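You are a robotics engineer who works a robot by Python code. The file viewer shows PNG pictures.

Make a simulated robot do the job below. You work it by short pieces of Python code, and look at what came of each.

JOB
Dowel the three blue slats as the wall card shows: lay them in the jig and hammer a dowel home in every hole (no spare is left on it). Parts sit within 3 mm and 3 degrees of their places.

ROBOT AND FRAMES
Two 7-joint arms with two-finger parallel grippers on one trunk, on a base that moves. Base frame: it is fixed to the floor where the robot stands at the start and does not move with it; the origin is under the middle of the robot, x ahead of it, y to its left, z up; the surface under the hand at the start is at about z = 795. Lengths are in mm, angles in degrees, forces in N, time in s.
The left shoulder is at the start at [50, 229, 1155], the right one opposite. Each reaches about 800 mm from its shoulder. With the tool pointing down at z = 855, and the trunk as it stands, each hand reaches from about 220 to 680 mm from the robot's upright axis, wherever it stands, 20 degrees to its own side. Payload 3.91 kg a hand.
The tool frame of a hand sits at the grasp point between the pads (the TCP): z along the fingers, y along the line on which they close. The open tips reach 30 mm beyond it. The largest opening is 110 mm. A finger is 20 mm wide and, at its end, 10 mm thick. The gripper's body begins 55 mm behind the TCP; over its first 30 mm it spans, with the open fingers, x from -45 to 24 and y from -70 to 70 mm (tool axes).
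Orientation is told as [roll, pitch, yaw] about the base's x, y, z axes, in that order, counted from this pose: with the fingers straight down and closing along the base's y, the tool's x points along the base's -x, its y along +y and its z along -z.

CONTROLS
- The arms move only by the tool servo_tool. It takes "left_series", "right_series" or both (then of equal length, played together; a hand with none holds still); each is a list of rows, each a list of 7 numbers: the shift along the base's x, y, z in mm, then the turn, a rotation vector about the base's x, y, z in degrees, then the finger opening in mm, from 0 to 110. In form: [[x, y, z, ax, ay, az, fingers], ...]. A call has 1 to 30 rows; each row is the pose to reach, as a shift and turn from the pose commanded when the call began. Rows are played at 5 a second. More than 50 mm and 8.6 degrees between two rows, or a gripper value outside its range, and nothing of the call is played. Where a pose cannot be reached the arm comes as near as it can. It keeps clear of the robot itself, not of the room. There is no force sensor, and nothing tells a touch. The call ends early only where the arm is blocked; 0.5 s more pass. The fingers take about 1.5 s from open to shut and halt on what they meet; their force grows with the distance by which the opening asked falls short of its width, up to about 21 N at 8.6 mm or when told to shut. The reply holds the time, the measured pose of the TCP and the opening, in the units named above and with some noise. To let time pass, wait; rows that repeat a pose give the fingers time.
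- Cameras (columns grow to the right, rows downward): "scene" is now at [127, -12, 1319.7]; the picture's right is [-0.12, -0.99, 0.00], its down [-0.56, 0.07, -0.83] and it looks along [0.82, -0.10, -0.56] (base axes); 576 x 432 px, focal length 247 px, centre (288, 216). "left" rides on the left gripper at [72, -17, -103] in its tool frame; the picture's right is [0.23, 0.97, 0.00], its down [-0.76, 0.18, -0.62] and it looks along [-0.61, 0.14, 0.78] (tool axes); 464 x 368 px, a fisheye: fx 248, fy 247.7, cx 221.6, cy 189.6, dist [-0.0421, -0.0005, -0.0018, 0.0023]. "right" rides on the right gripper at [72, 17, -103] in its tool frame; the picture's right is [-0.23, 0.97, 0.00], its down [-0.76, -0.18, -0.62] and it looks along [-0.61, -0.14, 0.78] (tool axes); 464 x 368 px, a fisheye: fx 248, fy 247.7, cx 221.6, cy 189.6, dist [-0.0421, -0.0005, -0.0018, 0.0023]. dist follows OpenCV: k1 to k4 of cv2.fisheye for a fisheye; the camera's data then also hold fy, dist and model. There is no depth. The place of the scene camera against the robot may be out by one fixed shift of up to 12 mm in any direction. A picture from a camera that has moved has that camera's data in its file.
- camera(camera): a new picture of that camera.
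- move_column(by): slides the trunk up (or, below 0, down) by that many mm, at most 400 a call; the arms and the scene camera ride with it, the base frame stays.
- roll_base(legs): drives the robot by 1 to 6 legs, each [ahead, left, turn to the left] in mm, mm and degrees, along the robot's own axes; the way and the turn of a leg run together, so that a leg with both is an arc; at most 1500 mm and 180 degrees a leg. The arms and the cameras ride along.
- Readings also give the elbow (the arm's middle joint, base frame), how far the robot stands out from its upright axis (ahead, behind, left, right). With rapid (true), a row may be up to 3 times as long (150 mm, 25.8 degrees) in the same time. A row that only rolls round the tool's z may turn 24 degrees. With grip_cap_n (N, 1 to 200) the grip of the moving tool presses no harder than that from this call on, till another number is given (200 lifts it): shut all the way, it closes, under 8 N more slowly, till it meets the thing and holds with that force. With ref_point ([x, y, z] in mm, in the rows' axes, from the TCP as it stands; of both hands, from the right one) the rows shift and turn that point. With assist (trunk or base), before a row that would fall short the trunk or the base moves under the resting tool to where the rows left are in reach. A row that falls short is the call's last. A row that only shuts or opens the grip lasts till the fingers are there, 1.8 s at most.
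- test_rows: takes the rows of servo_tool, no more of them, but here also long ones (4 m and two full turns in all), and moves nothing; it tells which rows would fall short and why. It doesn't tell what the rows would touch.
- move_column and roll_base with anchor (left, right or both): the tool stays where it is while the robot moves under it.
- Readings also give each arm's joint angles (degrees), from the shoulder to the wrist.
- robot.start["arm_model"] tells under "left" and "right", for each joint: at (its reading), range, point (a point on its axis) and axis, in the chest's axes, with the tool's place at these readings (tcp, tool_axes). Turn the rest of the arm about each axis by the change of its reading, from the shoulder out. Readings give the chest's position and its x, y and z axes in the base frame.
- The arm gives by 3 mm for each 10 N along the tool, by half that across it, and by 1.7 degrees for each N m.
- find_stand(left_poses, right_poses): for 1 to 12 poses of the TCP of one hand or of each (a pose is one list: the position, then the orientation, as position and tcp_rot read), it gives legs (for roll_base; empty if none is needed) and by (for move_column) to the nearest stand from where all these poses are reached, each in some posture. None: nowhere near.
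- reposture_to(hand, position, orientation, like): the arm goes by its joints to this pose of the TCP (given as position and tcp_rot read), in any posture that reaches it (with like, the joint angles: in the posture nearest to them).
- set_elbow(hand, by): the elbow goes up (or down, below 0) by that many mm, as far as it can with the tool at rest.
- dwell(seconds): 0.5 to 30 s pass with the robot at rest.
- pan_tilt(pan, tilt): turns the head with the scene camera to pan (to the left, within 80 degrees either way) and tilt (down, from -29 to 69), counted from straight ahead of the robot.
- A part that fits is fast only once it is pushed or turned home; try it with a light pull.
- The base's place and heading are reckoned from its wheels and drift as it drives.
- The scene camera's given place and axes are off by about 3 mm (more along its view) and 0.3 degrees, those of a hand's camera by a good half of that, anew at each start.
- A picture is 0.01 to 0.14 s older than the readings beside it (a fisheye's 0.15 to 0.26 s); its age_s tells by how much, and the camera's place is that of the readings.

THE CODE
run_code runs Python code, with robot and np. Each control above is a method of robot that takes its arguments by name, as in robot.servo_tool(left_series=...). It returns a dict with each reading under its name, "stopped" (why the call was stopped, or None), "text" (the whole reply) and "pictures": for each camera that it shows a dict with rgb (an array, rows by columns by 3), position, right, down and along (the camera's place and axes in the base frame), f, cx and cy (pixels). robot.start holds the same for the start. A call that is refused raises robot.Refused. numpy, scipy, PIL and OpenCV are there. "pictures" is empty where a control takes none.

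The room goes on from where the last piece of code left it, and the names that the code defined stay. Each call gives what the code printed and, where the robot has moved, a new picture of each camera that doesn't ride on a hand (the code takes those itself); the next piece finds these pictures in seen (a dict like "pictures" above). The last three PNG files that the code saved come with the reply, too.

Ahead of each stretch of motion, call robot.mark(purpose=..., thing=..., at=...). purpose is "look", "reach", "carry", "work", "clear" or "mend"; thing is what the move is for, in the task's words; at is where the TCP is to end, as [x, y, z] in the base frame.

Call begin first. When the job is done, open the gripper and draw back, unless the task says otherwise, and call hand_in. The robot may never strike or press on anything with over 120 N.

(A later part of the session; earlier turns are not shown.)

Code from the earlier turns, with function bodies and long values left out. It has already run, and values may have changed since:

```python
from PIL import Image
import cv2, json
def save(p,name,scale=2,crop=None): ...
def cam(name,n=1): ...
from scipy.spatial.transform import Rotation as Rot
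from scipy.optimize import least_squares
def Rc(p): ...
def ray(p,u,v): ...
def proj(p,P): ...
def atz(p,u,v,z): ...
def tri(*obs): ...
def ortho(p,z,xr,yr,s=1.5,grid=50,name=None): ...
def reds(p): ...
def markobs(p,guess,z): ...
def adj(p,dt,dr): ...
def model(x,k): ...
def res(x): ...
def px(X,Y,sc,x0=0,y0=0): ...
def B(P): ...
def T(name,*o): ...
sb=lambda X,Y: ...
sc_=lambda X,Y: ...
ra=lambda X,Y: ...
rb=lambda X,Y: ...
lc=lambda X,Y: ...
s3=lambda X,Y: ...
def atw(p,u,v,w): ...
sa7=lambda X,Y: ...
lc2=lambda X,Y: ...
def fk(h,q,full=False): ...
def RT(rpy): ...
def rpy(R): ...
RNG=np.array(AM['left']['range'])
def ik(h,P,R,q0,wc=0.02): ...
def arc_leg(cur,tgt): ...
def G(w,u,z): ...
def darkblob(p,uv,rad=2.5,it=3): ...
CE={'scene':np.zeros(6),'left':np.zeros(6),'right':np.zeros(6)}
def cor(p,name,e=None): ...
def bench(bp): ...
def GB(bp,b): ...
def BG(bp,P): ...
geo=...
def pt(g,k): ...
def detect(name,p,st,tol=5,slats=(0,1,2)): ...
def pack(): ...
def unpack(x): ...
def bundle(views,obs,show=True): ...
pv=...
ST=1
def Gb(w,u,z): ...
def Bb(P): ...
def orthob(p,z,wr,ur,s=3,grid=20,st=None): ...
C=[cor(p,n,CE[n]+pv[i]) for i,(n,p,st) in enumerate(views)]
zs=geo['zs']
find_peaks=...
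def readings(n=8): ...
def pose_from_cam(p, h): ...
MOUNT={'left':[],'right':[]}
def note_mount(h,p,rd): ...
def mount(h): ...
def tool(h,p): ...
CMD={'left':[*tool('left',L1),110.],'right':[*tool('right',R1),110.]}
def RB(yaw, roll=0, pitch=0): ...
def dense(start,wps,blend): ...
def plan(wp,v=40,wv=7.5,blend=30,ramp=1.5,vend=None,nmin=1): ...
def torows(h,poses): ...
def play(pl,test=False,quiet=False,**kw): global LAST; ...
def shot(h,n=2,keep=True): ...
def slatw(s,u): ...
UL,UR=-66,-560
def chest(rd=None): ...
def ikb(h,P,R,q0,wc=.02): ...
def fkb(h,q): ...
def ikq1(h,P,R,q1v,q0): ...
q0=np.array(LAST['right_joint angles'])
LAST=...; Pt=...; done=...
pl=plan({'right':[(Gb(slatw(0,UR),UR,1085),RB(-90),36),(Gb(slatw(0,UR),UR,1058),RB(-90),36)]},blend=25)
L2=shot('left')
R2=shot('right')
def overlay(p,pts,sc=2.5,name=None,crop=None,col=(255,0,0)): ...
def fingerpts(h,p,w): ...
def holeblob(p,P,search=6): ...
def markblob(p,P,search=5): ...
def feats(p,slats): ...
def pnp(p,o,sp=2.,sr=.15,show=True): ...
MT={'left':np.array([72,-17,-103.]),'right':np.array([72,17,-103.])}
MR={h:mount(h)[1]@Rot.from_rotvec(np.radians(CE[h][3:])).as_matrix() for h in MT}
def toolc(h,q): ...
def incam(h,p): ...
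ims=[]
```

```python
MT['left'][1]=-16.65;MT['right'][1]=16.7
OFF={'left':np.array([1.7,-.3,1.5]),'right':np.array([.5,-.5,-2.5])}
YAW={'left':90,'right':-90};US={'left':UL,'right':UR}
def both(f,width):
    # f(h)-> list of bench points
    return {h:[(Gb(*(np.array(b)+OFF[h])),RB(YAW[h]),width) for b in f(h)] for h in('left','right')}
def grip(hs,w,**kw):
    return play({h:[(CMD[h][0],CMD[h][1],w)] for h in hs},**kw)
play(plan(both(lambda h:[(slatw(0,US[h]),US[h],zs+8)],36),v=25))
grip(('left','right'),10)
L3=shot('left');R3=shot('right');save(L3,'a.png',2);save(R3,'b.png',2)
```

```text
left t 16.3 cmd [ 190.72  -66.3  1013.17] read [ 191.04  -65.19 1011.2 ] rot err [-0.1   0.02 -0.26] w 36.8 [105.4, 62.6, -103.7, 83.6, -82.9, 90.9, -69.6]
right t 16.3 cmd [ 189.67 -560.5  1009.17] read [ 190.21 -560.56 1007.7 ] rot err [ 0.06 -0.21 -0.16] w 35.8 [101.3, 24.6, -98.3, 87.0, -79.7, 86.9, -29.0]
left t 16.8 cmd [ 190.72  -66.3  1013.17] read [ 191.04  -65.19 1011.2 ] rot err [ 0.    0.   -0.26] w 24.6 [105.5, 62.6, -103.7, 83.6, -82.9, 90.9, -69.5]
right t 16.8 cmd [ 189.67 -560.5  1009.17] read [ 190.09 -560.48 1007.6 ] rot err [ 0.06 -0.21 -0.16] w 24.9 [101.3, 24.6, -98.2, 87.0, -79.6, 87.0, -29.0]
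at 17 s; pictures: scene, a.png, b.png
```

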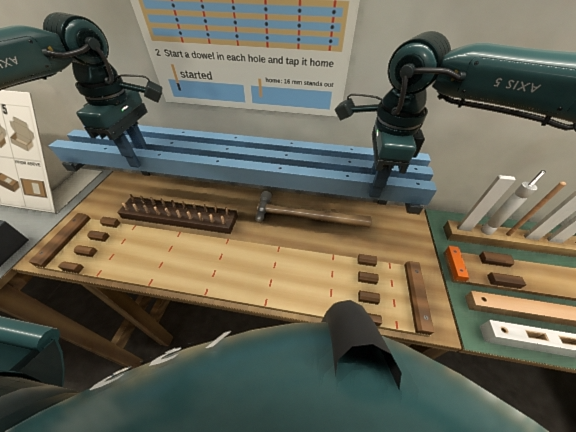

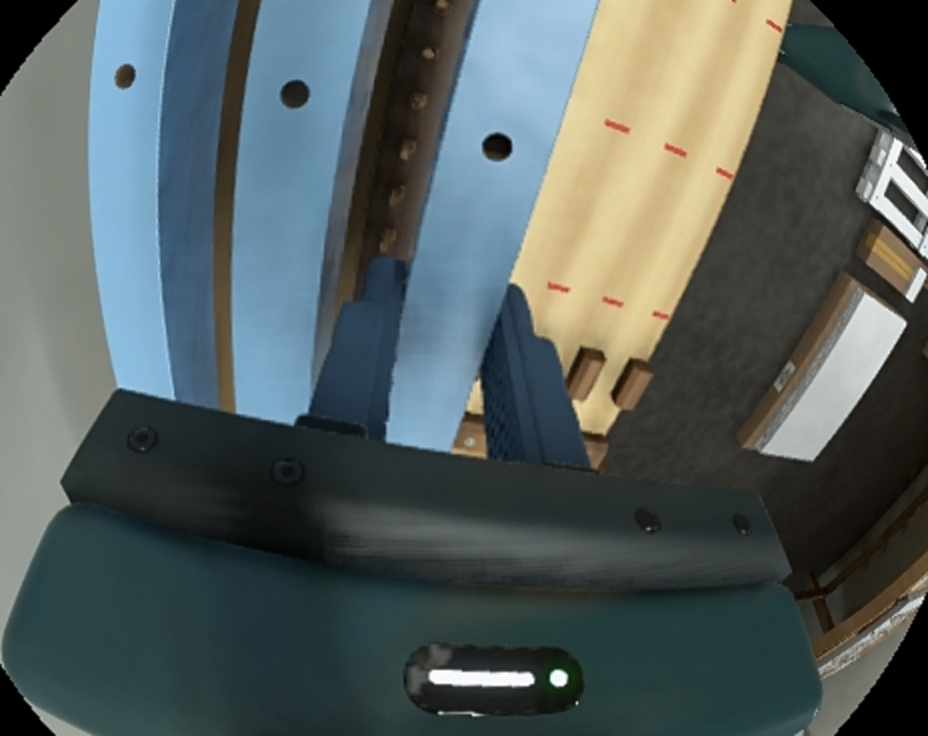

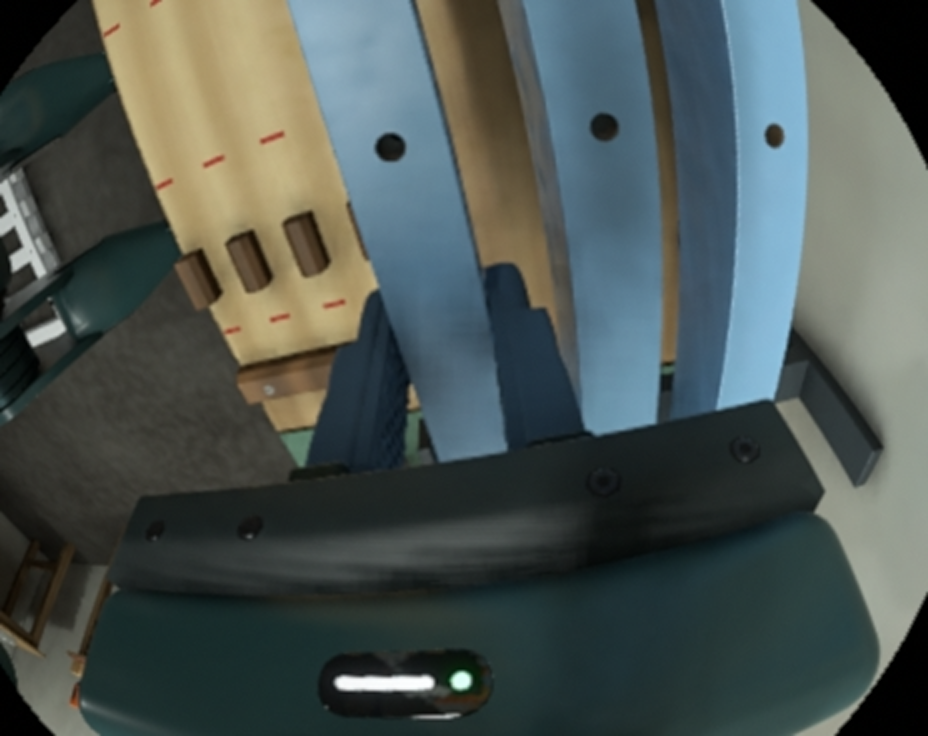

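```python
Rb=bench(geo['bp'][ST])[1]
def locate(h,p,slats,show=True):
    q=cor(p,h);o=feats(q,slats);q=pnp(q,o,sr=.25,show=False);o=feats(q,slats);return pnp(cor(p,h),o,sr=.25,show=show),o
def shiftboth(ds):
    return {h:[(CMD[h][0]+Rb@np.array(d[h] if isinstance(d,dict) else d,float),CMD[h][1],CMD[h][2]) for d in ds] for h in('left','right')}
def heldref(s,L,R,others):
    ref={}
    for h,p,c in(('left',L,1),('right',R,4)):
        q,o=locate(h,p,others);b=holeblob(q,GB(geo['bp'][ST],pt(geo,('h',c,s))))
        X=atz(q,*b,zs);print(h,'tool',Bb(toolc(h,q)[0]),'hole',Bb(X),'expected',pt(geo,('h',c,s)))
        ref[h]=(np.linalg.norm(X-q['position']),b,c)
    return ref
ref=heldref(0,L3,R3,(1,2))
def carry(s):
    w0=geo['sl'][s][0];dw=geo['pitch']*(s+.5)-w0;du=-geo['sl'][s][1];dz=geo['zj']+40+26-zs
    robot.mark(purpose='carry',thing='blue slat',at=(CMD['right'][0]+Rb@np.array([dw,du,dz-26])).tolist())
    ds=[(0,0,22),(135-w0,du,22),(dw,du,dz+55),(dw,du,dz)]
    if s==2: ds[1]=(dw+14,du,22);ds[2]=(dw,du,-40)
    play(plan(shiftboth(ds),v=36,blend=[16,25,35],ramp=2))
carry(0)
def heldnow(ref,s,placed):
    out={}
    for h in('left','right'):
        p=shot(h);q,o=locate(h,p,placed);d,b,c=ref[h]
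        b2=holeblob(q,q['position']+ray(q,*b)*d);X=q['position']+ray(q,*b2)*d
        out[h]=Bb(X)-np.array([geo['pitch']*(s+.5),-geo['cols'][c],geo['zj']+40]);print(h,'hole px',b,b2,'err',out[h],'tool',Bb(toolc(h,q)[0]))
        save(p,h+'.png',2)
    return out
err=heldnow(ref,0,())
```

```text
pnp [-0.49 -1.43 -0.89  0.14  0.39  0.07] n 9 res px 0.12149466534207162 0.41964309652098564
left tool [ 189.57  -66.03 1010.04] hole [ 189.9  -119.81 1003.67] expected [ 189.04 -119.67 1003.67]
 pnp [-2.48 -0.81 -1.18 -0.17  0.08  0.04] n 8 res px 0.13442335660983762 0.43418775529139
right tool [ 189.29 -561.09 1007.38] hole [ 189.65 -507.08 1003.67] expected [ 189.16 -507.03 1003.67]
left t 19.2 cmd [ 23.93 -70.41 881.13] read [ 23.24 -68.8  877.4 ] rot err [ 0.18 -0.13 -0.06] w 24.7 [93.5, 89.9, -110.6, 120.4, -99.2, 75.4, -57.9]
right t 19.2 cmd [  22.88 -564.61  877.13] read [  22.91 -564.69  875.5 ] rot err [-0.12 -0.08  0.04] w 24.9 [92.1, 32.0, -110.3, 123.5, -99.5, 73.1, 2.3]
 pnp [-0.45 -3.39  0.91 -0.12 -0.02 -0.06] n 5 res px 0.1745136908752059 0.4223668790752697
left hole px [248.19  72.99] [248.53  73.52] err [ 0.9  -0.15 26.94] tool [ 22.95 -70.37 879.09]
 pnp [-0.87 -1.64 -0.39 -0.06 -0.02 -0.07] n 5 res px 0.16795220086657564 0.5424580984018235
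right hole px [194.8   73.29] [194.35  73.62] err [ 0.84 -0.21 27.46] tool [  22.86 -565.28  876.73]
at 19 s; pictures: scene, left.png, right.png
```

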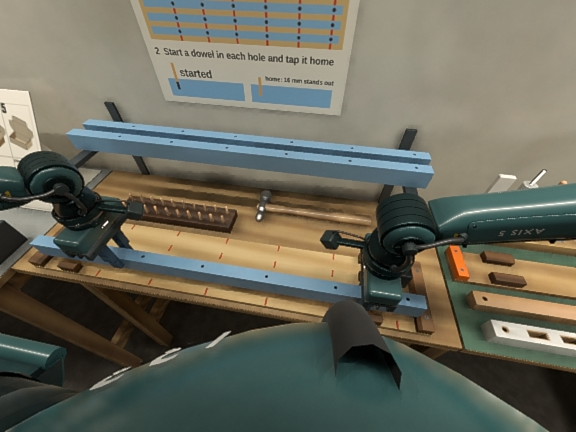

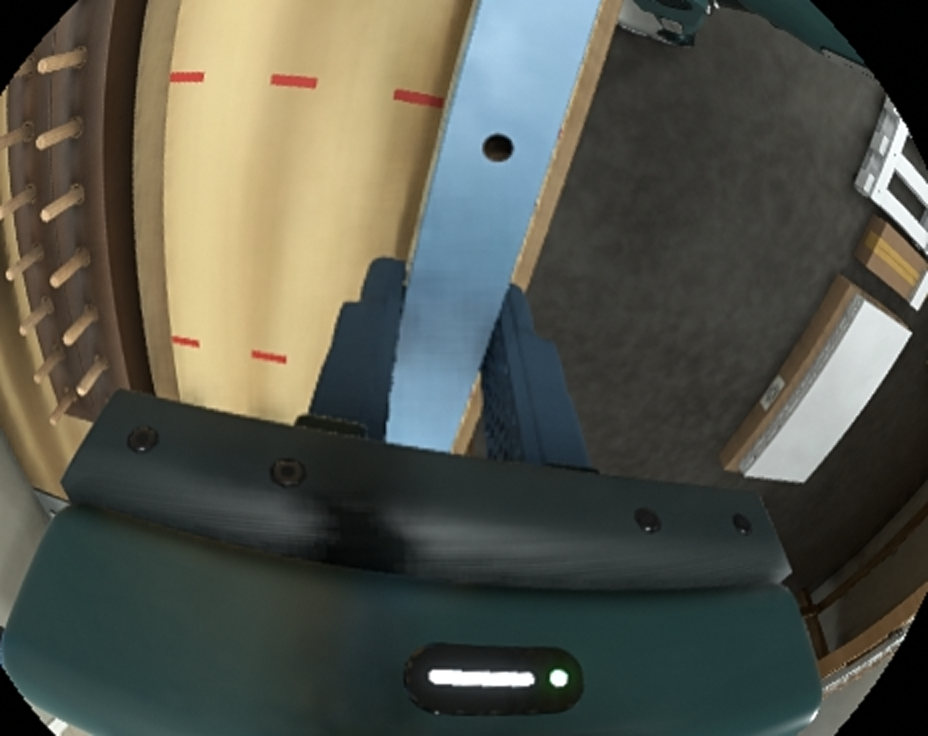

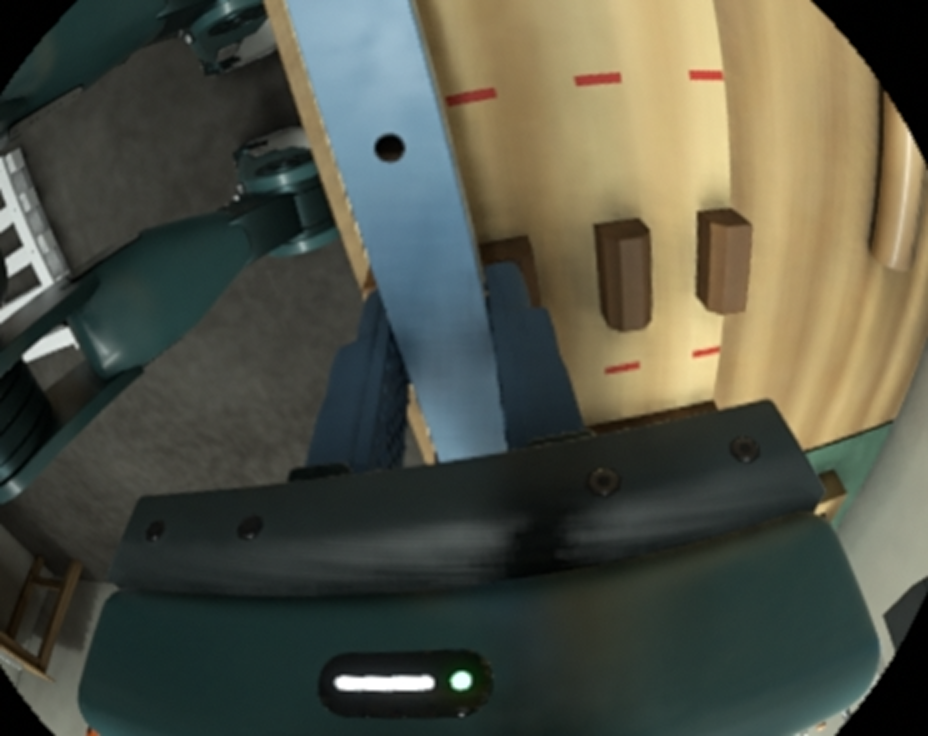

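```python
R4=cam('right',3);q,o=locate('right',R4,());R4c=q
R2c,_=locate('right',R2,(0,1,2))
pts=[Gb(geo['pitch']*r_+dw,u,geo['zj']+dz) for r_ in (1,2,3) for u in(-567,-607) for dw,dz in((-9,0),(9,0),(-9,8),(9,8),(-3,14),(3,14))]
overlay(q,pts,9,'a.png',(230,90,390,180))
S2=cam('scene',3);save(S2,'b.png',3)
Sc=cor(S2,'scene',CE['scene']+pv[3])
ws=np.arange(945,1015,.25)
for p_,w_,us_ in ((Sc,236.19-12.75,np.arange(-560,-420,2.)),):
    pr=np.mean([cv2.remap(p_['rgb'][...,2].astype(np.float32)-p_['rgb'][...,0],*[a[None].astype(np.float32) for a in proj(p_,GB(geo['bp'][1],np.c_[np.full_like(ws,w_),np.full_like(ws,u),ws])).T],cv2.INTER_LINEAR)[0] for u in us_],0)
    d=np.gradient(cv2.GaussianBlur(pr[None],(0,0),3)[0]);print(ws[find_peaks(np.abs(d),height=np.abs(d).max()*.3)[0]])
```

```text
pnp [-0.87 -1.65 -0.37 -0.06 -0.02 -0.08] n 5 res px 0.17157192004283034 0.5500521594133261
 pnp [-0.98 -0.19  2.31 -0.32  0.18  0.03] n 13 res px 0.13206946985578077 0.6467838247603481
[ 965.   1003.25]
at 19 s; pictures: a.png, b.png
```

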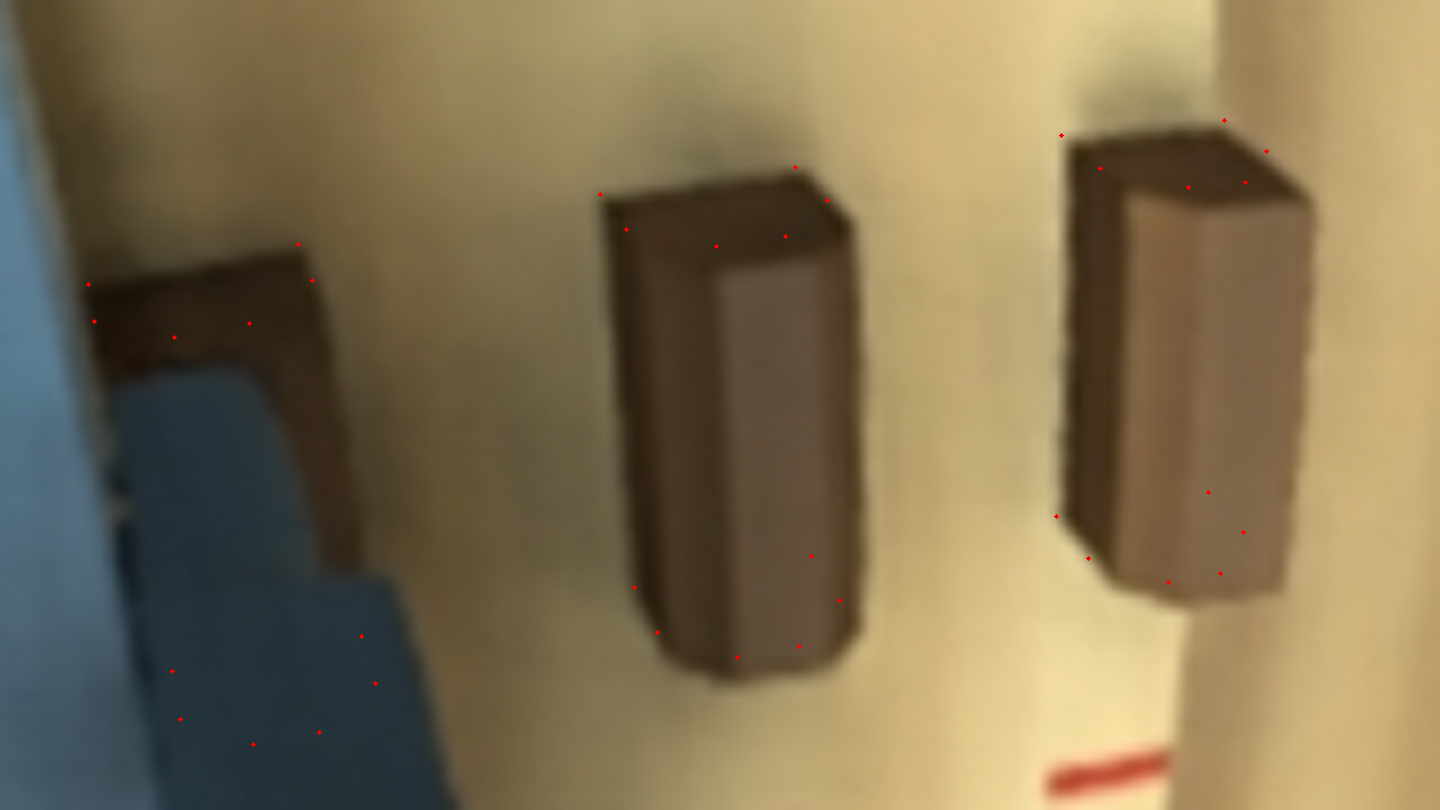

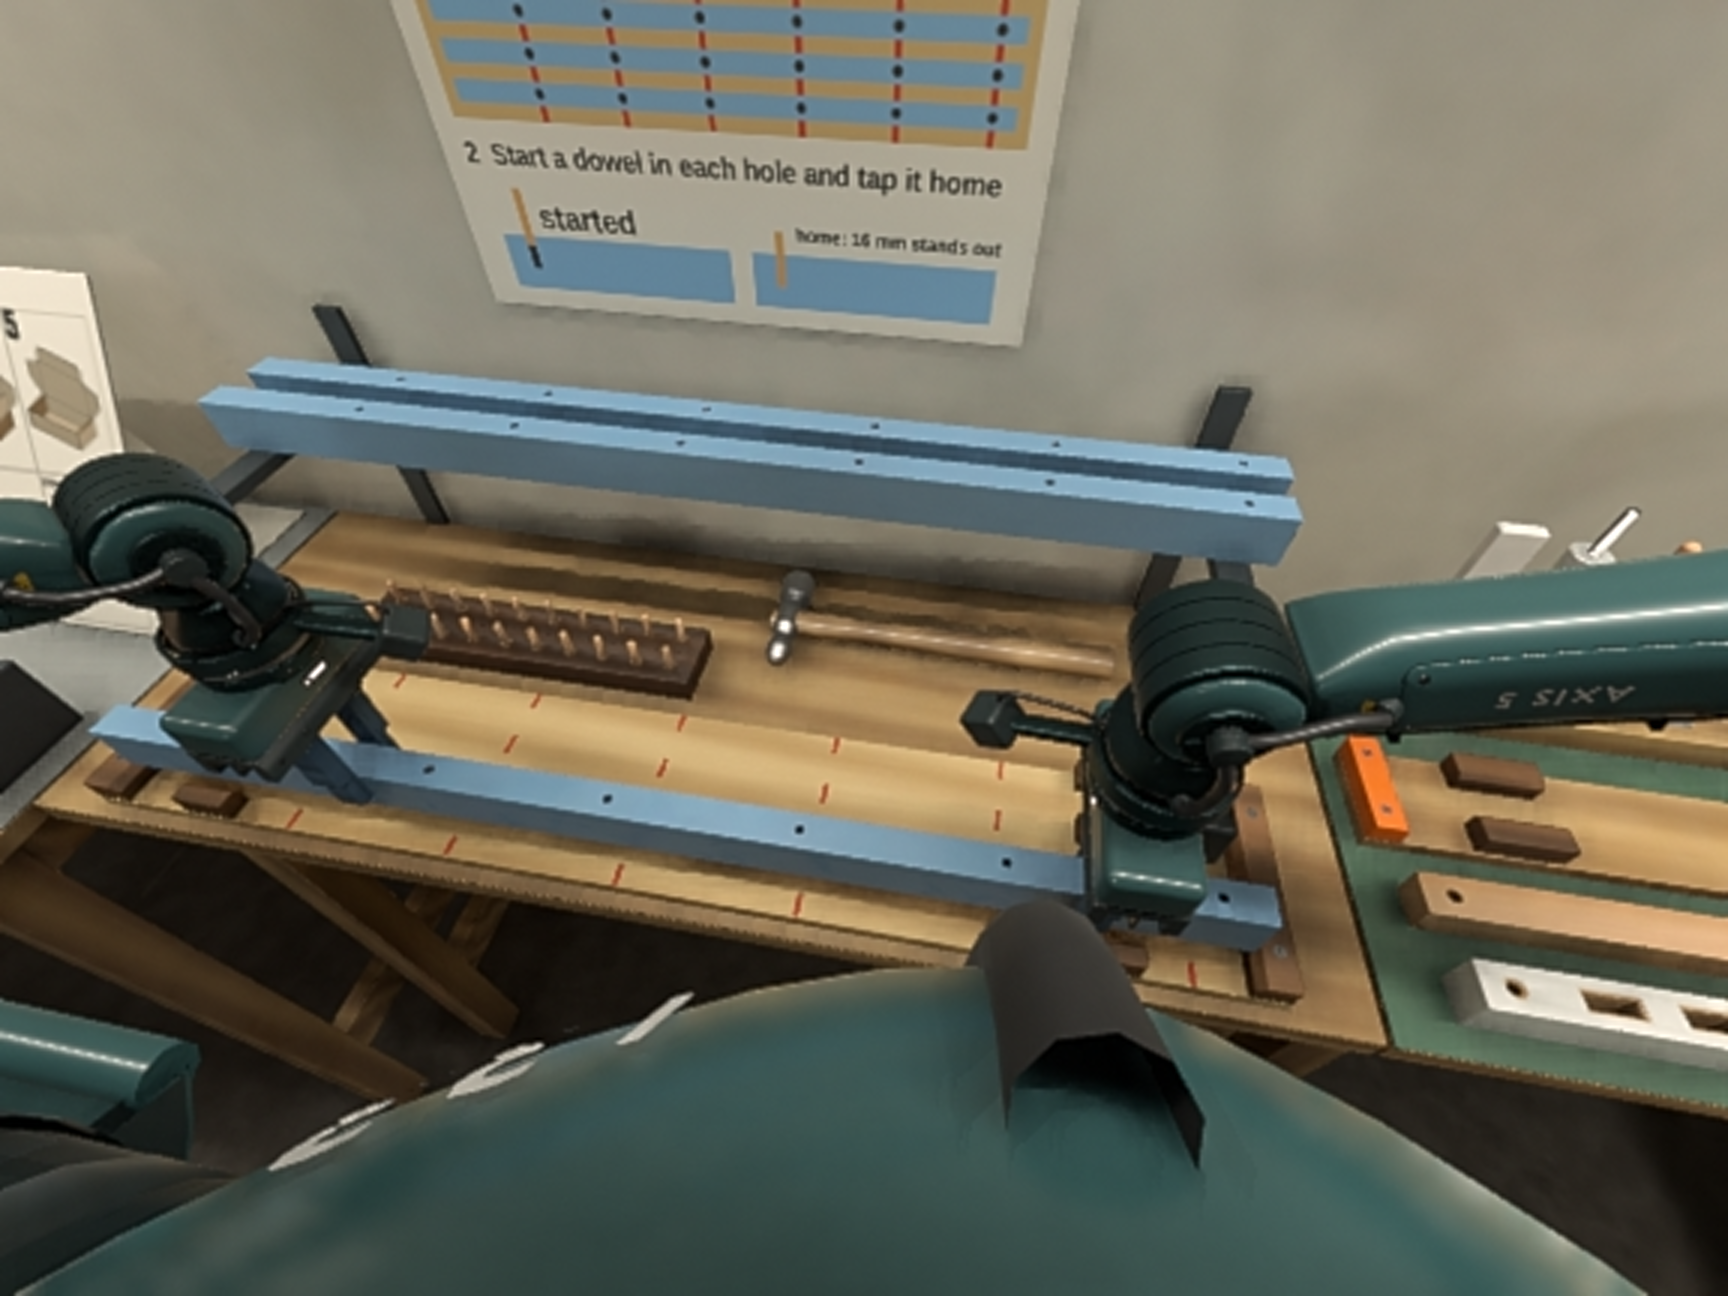

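```python
SH=38.3
play(plan(shiftboth([{'left':(-.8,.2,-6),'right':(-.8,.2,-6)},{'left':(-.8,.2,-27),'right':(-.8,.2,-23.3)}]),v=12,blend=3))
robot.mark(purpose='clear',thing='blue slat',at=(CMD['right'][0]+[0,0,40]).tolist())
grip(('left','right'),35)
L4=shot('left');R4=shot('right');save(L4,'a.png',2);save(R4,'b.png',2)
geo['sl'][0]=[geo['pitch']*.5,0,0]
ZT={0:geo['zj']+SH,1:zs,2:zs}
def pt(g,k):
    if k[0]=='m': return np.array([g['pitch']*k[2],-g['cols'][k[1]],g['zj']])
    s=g['sl'][k[2]];u=-g['cols'][k[1]]
    return np.array([s[0]+np.radians(s[2])*(u+266),u+s[1],ZT[k[2]]])
for h,p,c in(('left',L4,1),('right',R4,4)):
    q,o=locate(h,p,());P=GB(geo['bp'][ST],pt(geo,('h',c,0)));b=holeblob(q,P,8);print(h,Bb(atz(q,*b,ZT[0])),Bb(P),'tool',Bb(toolc(h,q)[0]))
```

```text
left t 20.3 cmd [ 23.13 -70.21 854.13] read [ 22.45 -70.05 854.3 ] rot err [-0.12 -0.08 -0.16] w 24.7 [90.4, 88.6, -112.3, 118.8, -100.9, 70.8, -57.6]
right t 20.3 cmd [  22.08 -564.41  853.83] read [  21.87 -564.57  853.9 ] rot err [-0.41 -0.03 -0.06] w 24.9 [89.5, 31.2, -112.0, 122.1, -102.6, 71.9, 2.7]
left t 21.0 cmd [ 23.13 -70.21 854.13] read [ 23.49 -69.66 852.7 ] rot err [-0.12 -0.08 -0.16] w 34.6 [90.2, 88.3, -112.5, 118.8, -101.1, 70.5, -57.3]
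right t 21.0 cmd [  22.08 -564.41  853.83] read [  24.45 -564.22  855.6 ] rot err [ 0.06 -0.21 -0.06] w 33.6 [89.5, 31.5, -111.8, 122.0, -102.7, 71.5, 2.3]
 pnp [ 0.06 -2.19 -0.73 -0.14  0.    0.14] n 5 res px 0.19981440185231208 0.5951327020522967
left [  21.24 -123.59  843.93] [  22.29 -123.78  843.93] tool [ 21.86 -71.39 851.14]
 pnp [-1.8  -0.52 -0.69  0.04 -0.    0.07] n 5 res px 0.07492049967390102 0.17382565185278054
right [  20.98 -511.83  843.93] [  22.29 -511.15  843.93] tool [  23.68 -564.9   854.84]
at 21 s; pictures: scene, a.png, b.png
```

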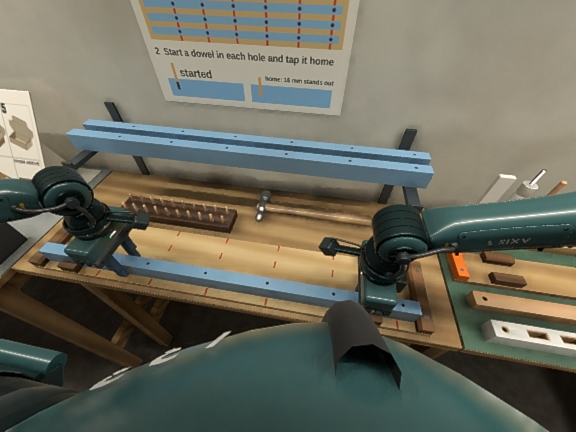

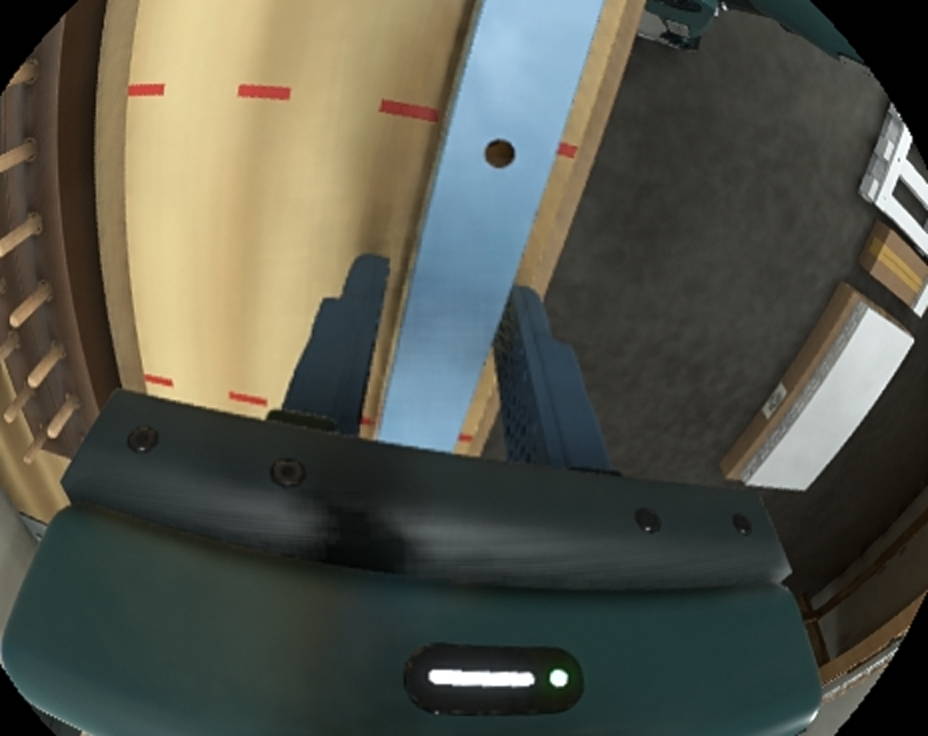

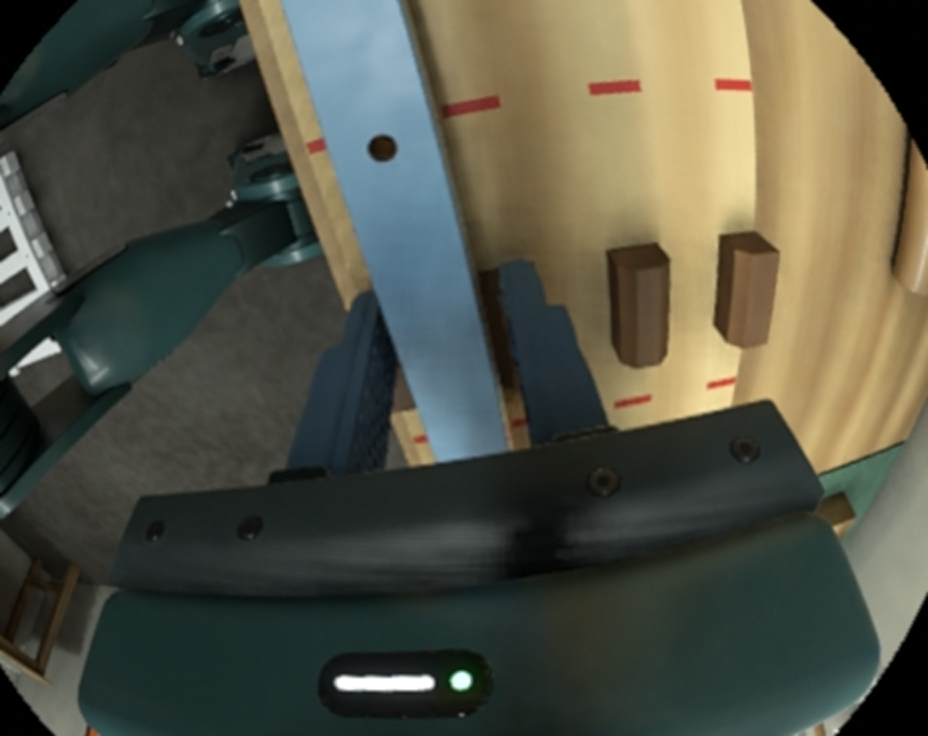

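```python
geo['sl'][0]=[21.2,-.2,0]
US['right']=-543;OFF={'left':np.array([1.1,-.3,3]),'right':np.array([.4,.3,1.5])}
robot.mark(purpose='reach',thing='second blue slat',at=Gb(slatw(1,-543),-543,zs+8).tolist())
wp=both(lambda h:[(22,US[h] if h=='left' else -562,915),(135,US[h],1066),(slatw(1,US[h]),US[h],1066),(slatw(1,US[h]),US[h],zs+8)],36)
play(plan(wp,v=40,blend=[25,50,22],ramp=2.5))
L5=shot('left');R5=shot('right')
for h,p in(('left',L5),('right',R5)):
    q,o=locate(h,p,(1,2));print(h,Bb(toolc(h,q)[0]))
save(L5,'a.png',2);save(R5,'b.png',2)
```

```text
left t 24.0 cmd [ 237.21  -66.3  1014.67] read [ 237.83  -65.72 1013.3 ] rot err [-0.23 -0.16 -0.16] w 35.7 [101.8, 53.8, -100.5, 69.1, -83.0, 91.5, -74.9]
right t 24.0 cmd [ 236.69 -542.7  1013.17] read [ 238.23 -540.88 1010.1 ] rot err [-0.02 -0.1  -0.06] w 35.6 [99.9, 16.0, -97.7, 70.2, -79.4, 88.6, -36.9]
 pnp [ 0.98 -2.46 -1.84  0.22  0.4   0.21] n 9 res px 0.09975336179740493 0.25667446852801845
left [ 237.1   -66.29 1012.2 ]
 pnp [-1.14 -0.46 -0.43 -0.2   0.08  0.04] n 9 res px 0.14802090377967314 0.3053356477720115
right [ 237.35 -542.12 1011.4 ]
at 24 s; pictures: scene, a.png, b.png
```

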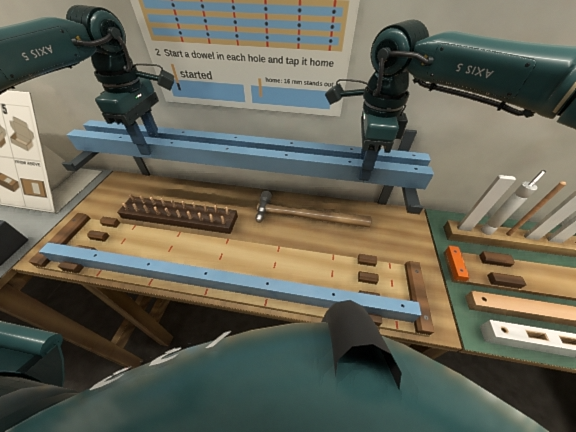

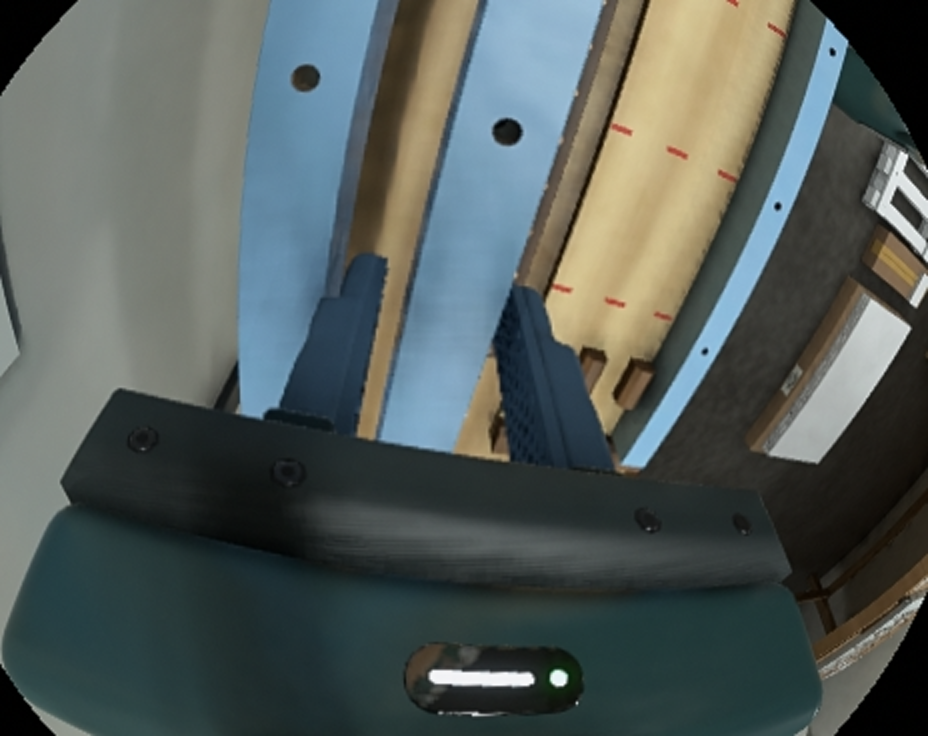

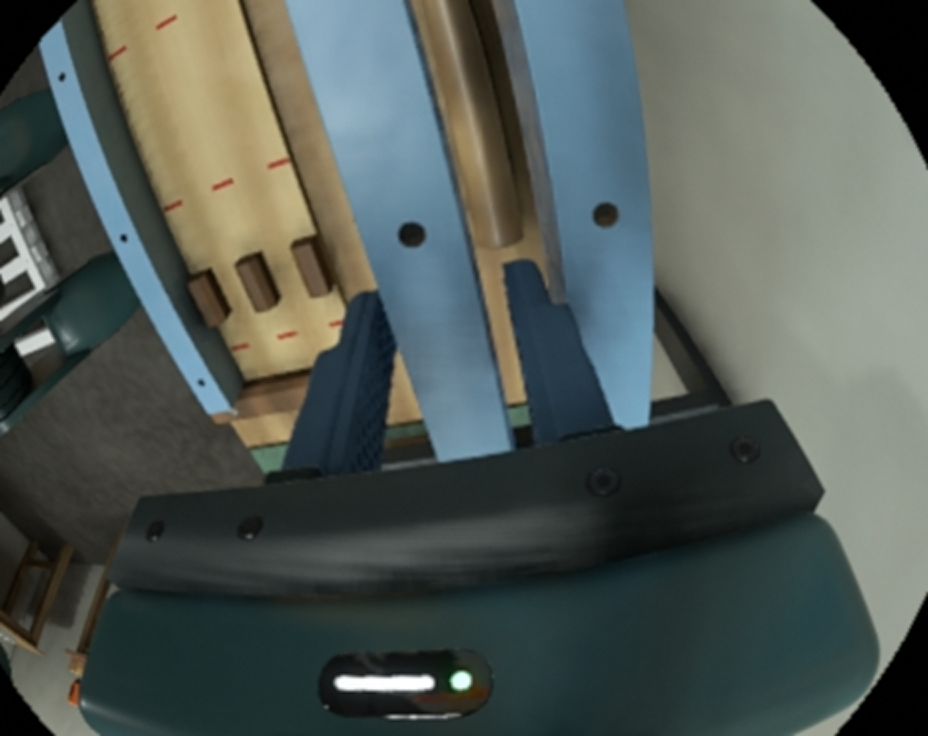

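```python
grip(('left','right'),10)
L5=shot('left');R5=shot('right')
ref=heldref(1,L5,R5,(0,2))
def carry(s):
    w0=geo['sl'][s][0];dw=geo['pitch']*(s+.5)-w0-1;du=-geo['sl'][s][1];dz=geo['zj']+SH+27-zs
    robot.mark(purpose='carry',thing='blue slat',at=(CMD['right'][0]+Rb@np.array([dw,du,dz-27])).tolist())
    ds=[(0,0,22),(135-w0,du,22),(dw,du,dz+60),(dw,du,dz)];bl=[16,25,35]
    if s==2: ds=[(0,0,22),(dw,du,22),(dw,du,dz)];bl=[16,40]
    play(plan(shiftboth(ds),v=36,blend=bl,ramp=2))
def heldnow(ref,s,placed):
    out={}
    for h in('left','right'):
        p=shot(h);q,o=locate(h,p,placed);d,b,c=ref[h]
        b2=holeblob(q,q['position']+ray(q,*b)*d);X=q['position']+ray(q,*b2)*d
        out[h]=Bb(X)-np.array([geo['pitch']*(s+.5),-geo['cols'][c],geo['zj']+SH]);print(h,'hole px',b,b2,'err',out[h],'tool',Bb(toolc(h,q)[0]))
        save(p,h+'.png',2)
    return out
carry(1)
err=heldnow(ref,1,(0,))
```

```text
left t 24.7 cmd [ 237.21  -66.3  1014.67] read [ 237.91  -65.6  1013.3 ] rot err [-0.23 -0.16 -0.16] w 24.3 [101.8, 53.8, -100.5, 69.0, -83.0, 91.5, -74.9]
right t 24.7 cmd [ 236.69 -542.7  1013.17] read [ 238.04 -542.13 1013.1 ] rot err [-0.02 -0.1   0.04] w 24.2 [100.0, 16.0, -97.7, 70.2, -79.4, 88.7, -36.9]
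 pnp [ 0.01 -2.18 -2.16  0.22  0.25  0.21] n 11 res px 0.1495001954996831 0.4803780422777777
left tool [ 236.5   -66.09 1011.98] hole [ 236.96 -123.86 1003.67] expected [ 236.13 -123.69 1003.67]
 pnp [-3.    0.71 -1.43 -0.18 -0.1   0.07] n 11 res px 0.14632629500086045 0.29658217401777165
right tool [ 236.69 -541.57 1011.7 ] hole [ 236.8  -511.04 1003.67] expected [ 236.28 -511.05 1003.67]
left t 27.3 cmd [ 66.89 -66.39 881.93] read [ 67.06 -65.08 881.9 ] rot err [ 0.1  -0.02 -0.16] w 24.3 [91.6, 82.6, -107.7, 111.5, -96.0, 74.9, -60.0]
right t 27.3 cmd [  66.37 -542.79  880.43] read [  65.58 -541.68  878.9 ] rot err [-0.02 -0.1  -0.26] w 24.2 [91.9, 27.0, -108.6, 112.9, -95.5, 73.1, -3.7]
 pnp [-1.06 -2.77  0.61 -0.05 -0.    0.14] n 4 res px 0.11011790374299846 0.3092885066889721
left hole px [250.39  64.25] [250.5  64.4] err [-0.2  -0.47 28.66] tool [ 66.4  -66.54 880.93]
 pnp [-1.47 -0.1   0.65 -0.17 -0.08  0.03] n 4 res px 0.3240393424468273 0.9634531313225523
right hole px [208.3  117.11] [208.28 117.16] err [-1.22 -0.16 27.92] tool [  65.47 -541.81  879.89]
at 27 s; pictures: scene, left.png, right.png
```

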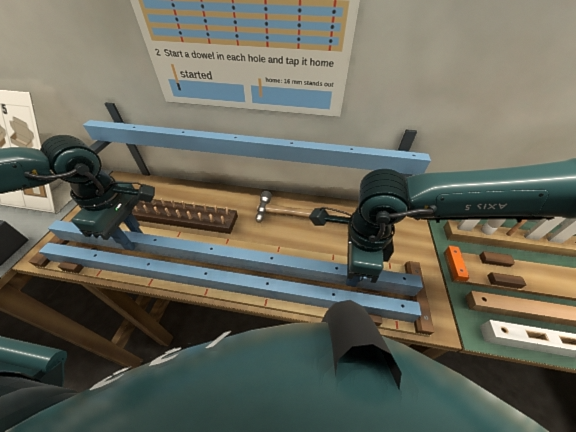

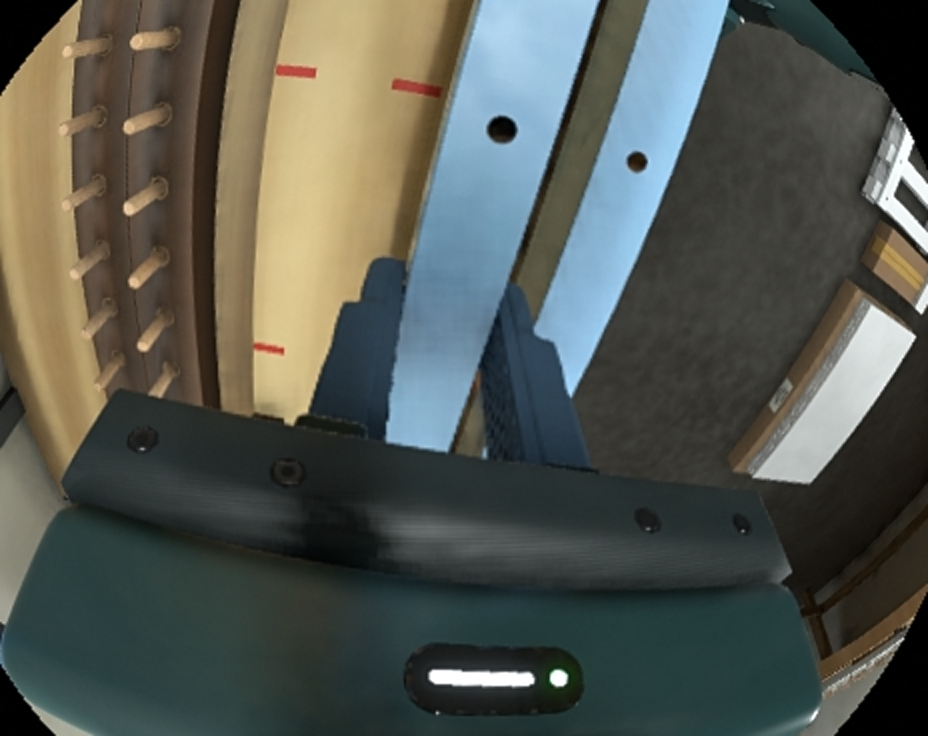

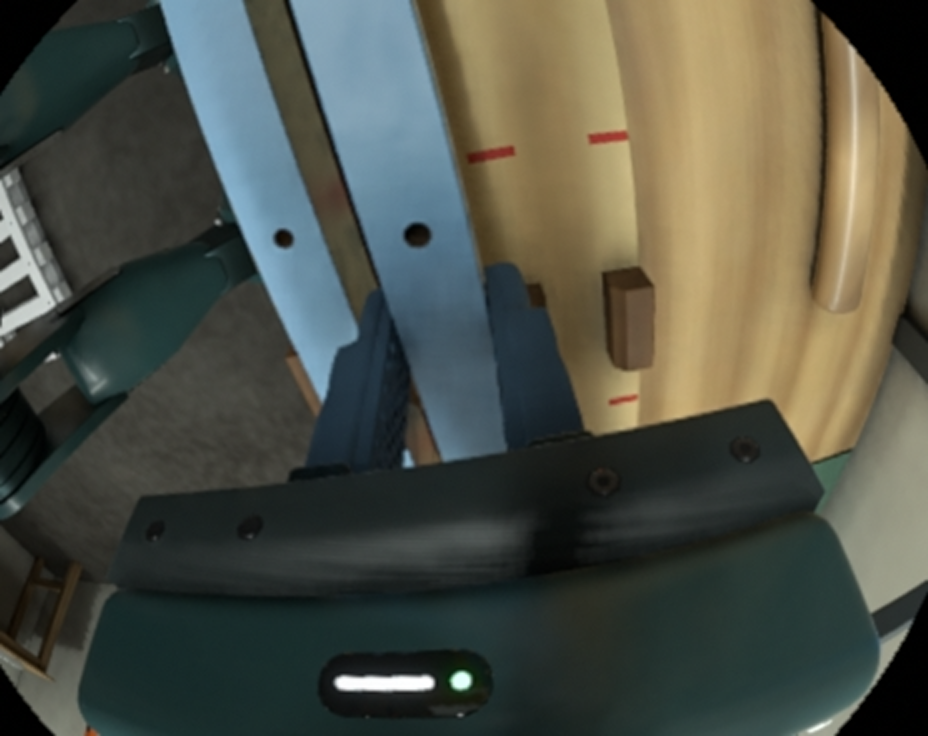

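```python
def setdown(err):
    d1={h:(-err[h][0]*.8,-.5*(err['left'][1]+err['right'][1]),-6) for h in err};d2={h:(d1[h][0],d1[h][1],-err[h][2]-.3) for h in err}
    play(plan(shiftboth([d1,d2]),v=12,blend=3))
    robot.mark(purpose='clear',thing='blue slat',at=(CMD['right'][0]+[0,0,40]).tolist())
    grip(('left','right'),34)
def checkslat(s,placed):
    geo['sl'][s]=[geo['pitch']*(s+.5),0,0];ZT[s]=geo['zj']+SH
    for h,c,n in(('left',1,'a.png'),('right',4,'b.png')):
        p=shot(h);save(p,n,2)
        q,o=locate(h,p,placed);P=GB(geo['bp'][ST],pt(geo,('h',c,s)));b=holeblob(q,P,8);print(h,Bb(atz(q,*b,ZT[s])),Bb(P),'tool',Bb(toolc(h,q)[0]))
setdown(err);checkslat(1,(0,))
# wall: card corners from two scene views
for (X,Y),(X2,Y2) in [((860,498),(496,302)),((1295,507),(1021,347))]:
    d0=BG(geo['bp'][0],C[0]['position']);r0=bench(geo['bp'][0])[1].T@ray(C[0],*s3(X,Y));d1=BG(geo['bp'][1],C[3]['position']);r1=Rb.T@ray(C[3],*s3(X2,Y2))
    t=np.linalg.lstsq(np.c_[r0,-r1],d1-d0,rcond=None)[0];print('card',d0+t[0]*r0,d1+t[1]*r1)
# gripper body half width from right/left cam: rail ends
for h,p,uvs in(('left',L5,[(120,390),(63,483),(758,493),(790,572)]),):
    q=incam(h,p)
    for X,Y in uvs:
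        d=ray(q,*px(X,Y,2));t=(24-q['position'][0])/d[0];print(q['position']+t*d)
```

```text
left t 28.3 cmd [ 67.04 -66.08 852.98] read [ 67.54 -65.5  856.3 ] rot err [-0.02 -0.1  -0.16] w 24.3 [88.3, 81.0, -109.0, 109.6, -97.6, 70.5, -59.7]
right t 28.3 cmd [  67.34 -542.48  852.21] read [  67.2  -542.21  854.  ] rot err [-0.12 -0.08 -0.06] w 24.8 [89.0, 26.1, -110.3, 110.9, -98.6, 71.1, -3.9]
left t 29.0 cmd [ 67.04 -66.08 852.98] read [ 68.04 -66.63 852.  ] rot err [ 0.    0.   -0.16] w 33.5 [88.0, 80.8, -109.2, 109.5, -97.7, 70.1, -59.6]
right t 29.0 cmd [  67.34 -542.48  852.21] read [  67.88 -543.21  851.7 ] rot err [-0.12 -0.08 -0.06] w 33.2 [88.8, 26.2, -110.5, 110.8, -98.9, 70.9, -4.0]
 pnp [ 0.32 -2.74 -1.91 -0.05 -0.11  0.05] n 4 res px 0.4020000166391915 2.0120113673317803
left [  67.13 -124.24  843.93] [  66.86 -123.78  843.93] tool [ 67.46 -66.8  850.45]
 pnp [-2.47  0.5  -1.61 -0.11 -0.05 -0.16] n 3 res px 0.6533694033741758 2.561839054633083
right [  66.79 -512.07  843.93] [  66.86 -511.15  843.93] tool [  67.24 -543.02  850.06]
card [ 346.84  -65.05 1041.94] [ 347.29  -64.96 1043.01]
card [ 352.47 -482.59 1041.13] [ 352.52 -482.58 1041.22]
[ 24.   -53.51 -57.2 ]
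[ 24.   -53.59 -75.32]
[ 24.    54.   -57.31]
[ 24.    53.45 -75.12]
at 29 s; pictures: scene, a.png, b.png
```

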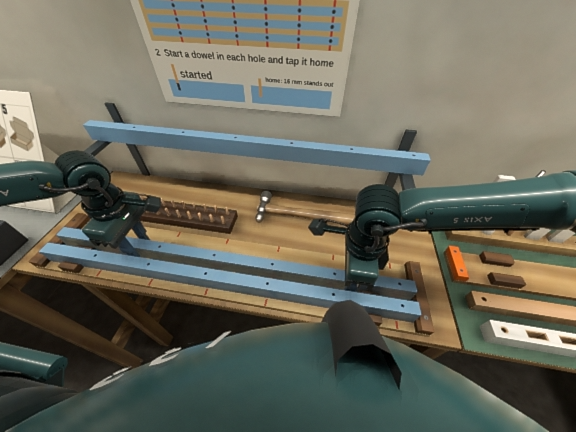

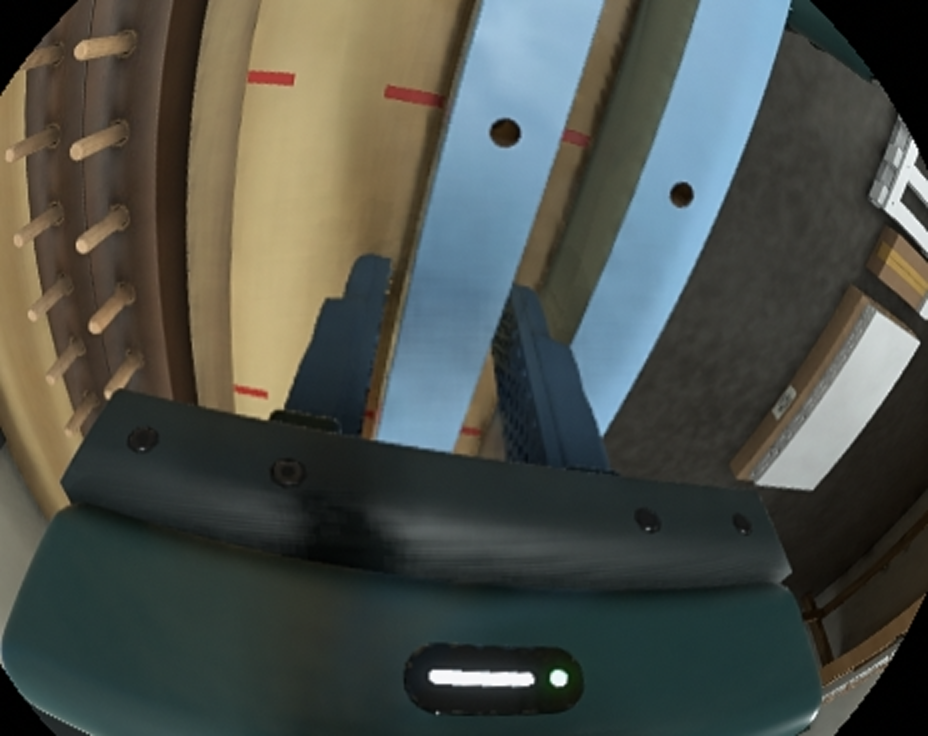

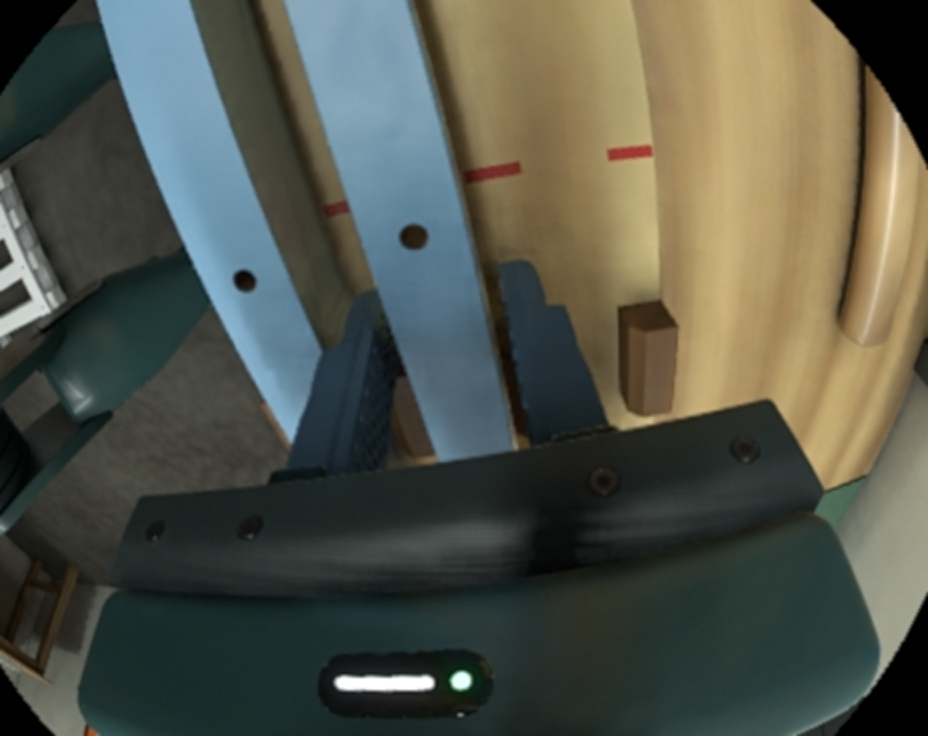

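```python
OFF={'left':np.array([.2,-.3,3]),'right':np.array([-.4,.3,1.5])}
robot.mark(purpose='reach',thing='third blue slat',at=Gb(slatw(2,-543),-543,zs+8).tolist())
wp=both(lambda h:[(67,US[h],915),(175,US[h],1062),(slatw(2,US[h]),US[h],1062),(slatw(2,US[h]),US[h],zs+8)],38)
for h in wp: wp[h][0]=(wp[h][0][0],wp[h][0][1],34)
pl=plan(wp,v=38,blend=[25,50,22],ramp=3);play(pl,test=True);play(pl)
L6=shot('left');R6=shot('right')
for h,p in(('left',L6),('right',R6)):
    q,o=locate(h,p,(0,1,2));print(h,Bb(toolc(h,q)[0]))
save(L6,'a.png',2);save(R6,'b.png',2)
```

```text
every row is in reach
left t 32.1 cmd [ 282.81  -66.3  1014.67] read [ 282.71  -65.17 1015.6 ] rot err [ 0.    0.   -0.16] w 37.5 [99.4, 43.7, -99.2, 51.5, -83.1, 91.9, -82.3]
right t 32.1 cmd [ 282.65 -542.7  1013.17] read [ 282.39 -543.19 1012.1 ] rot err [-0.12 -0.08 -0.06] w 37.5 [98.5, 8.7, -97.8, 52.2, -79.5, 90.0, -47.4]
 pnp [-0.13 -2.13 -1.6   0.17  0.33  0.13] n 12 res px 0.2041145222727645 0.7378788594673438
left [ 280.84  -66.74 1012.84]
 pnp [-2.59  0.06 -0.43 -0.25 -0.02  0.08] n 13 res px 0.22523598292547267 0.9849380113296888
right [ 282.58 -542.35 1012.73]
at 32 s; pictures: scene, a.png, b.png
```

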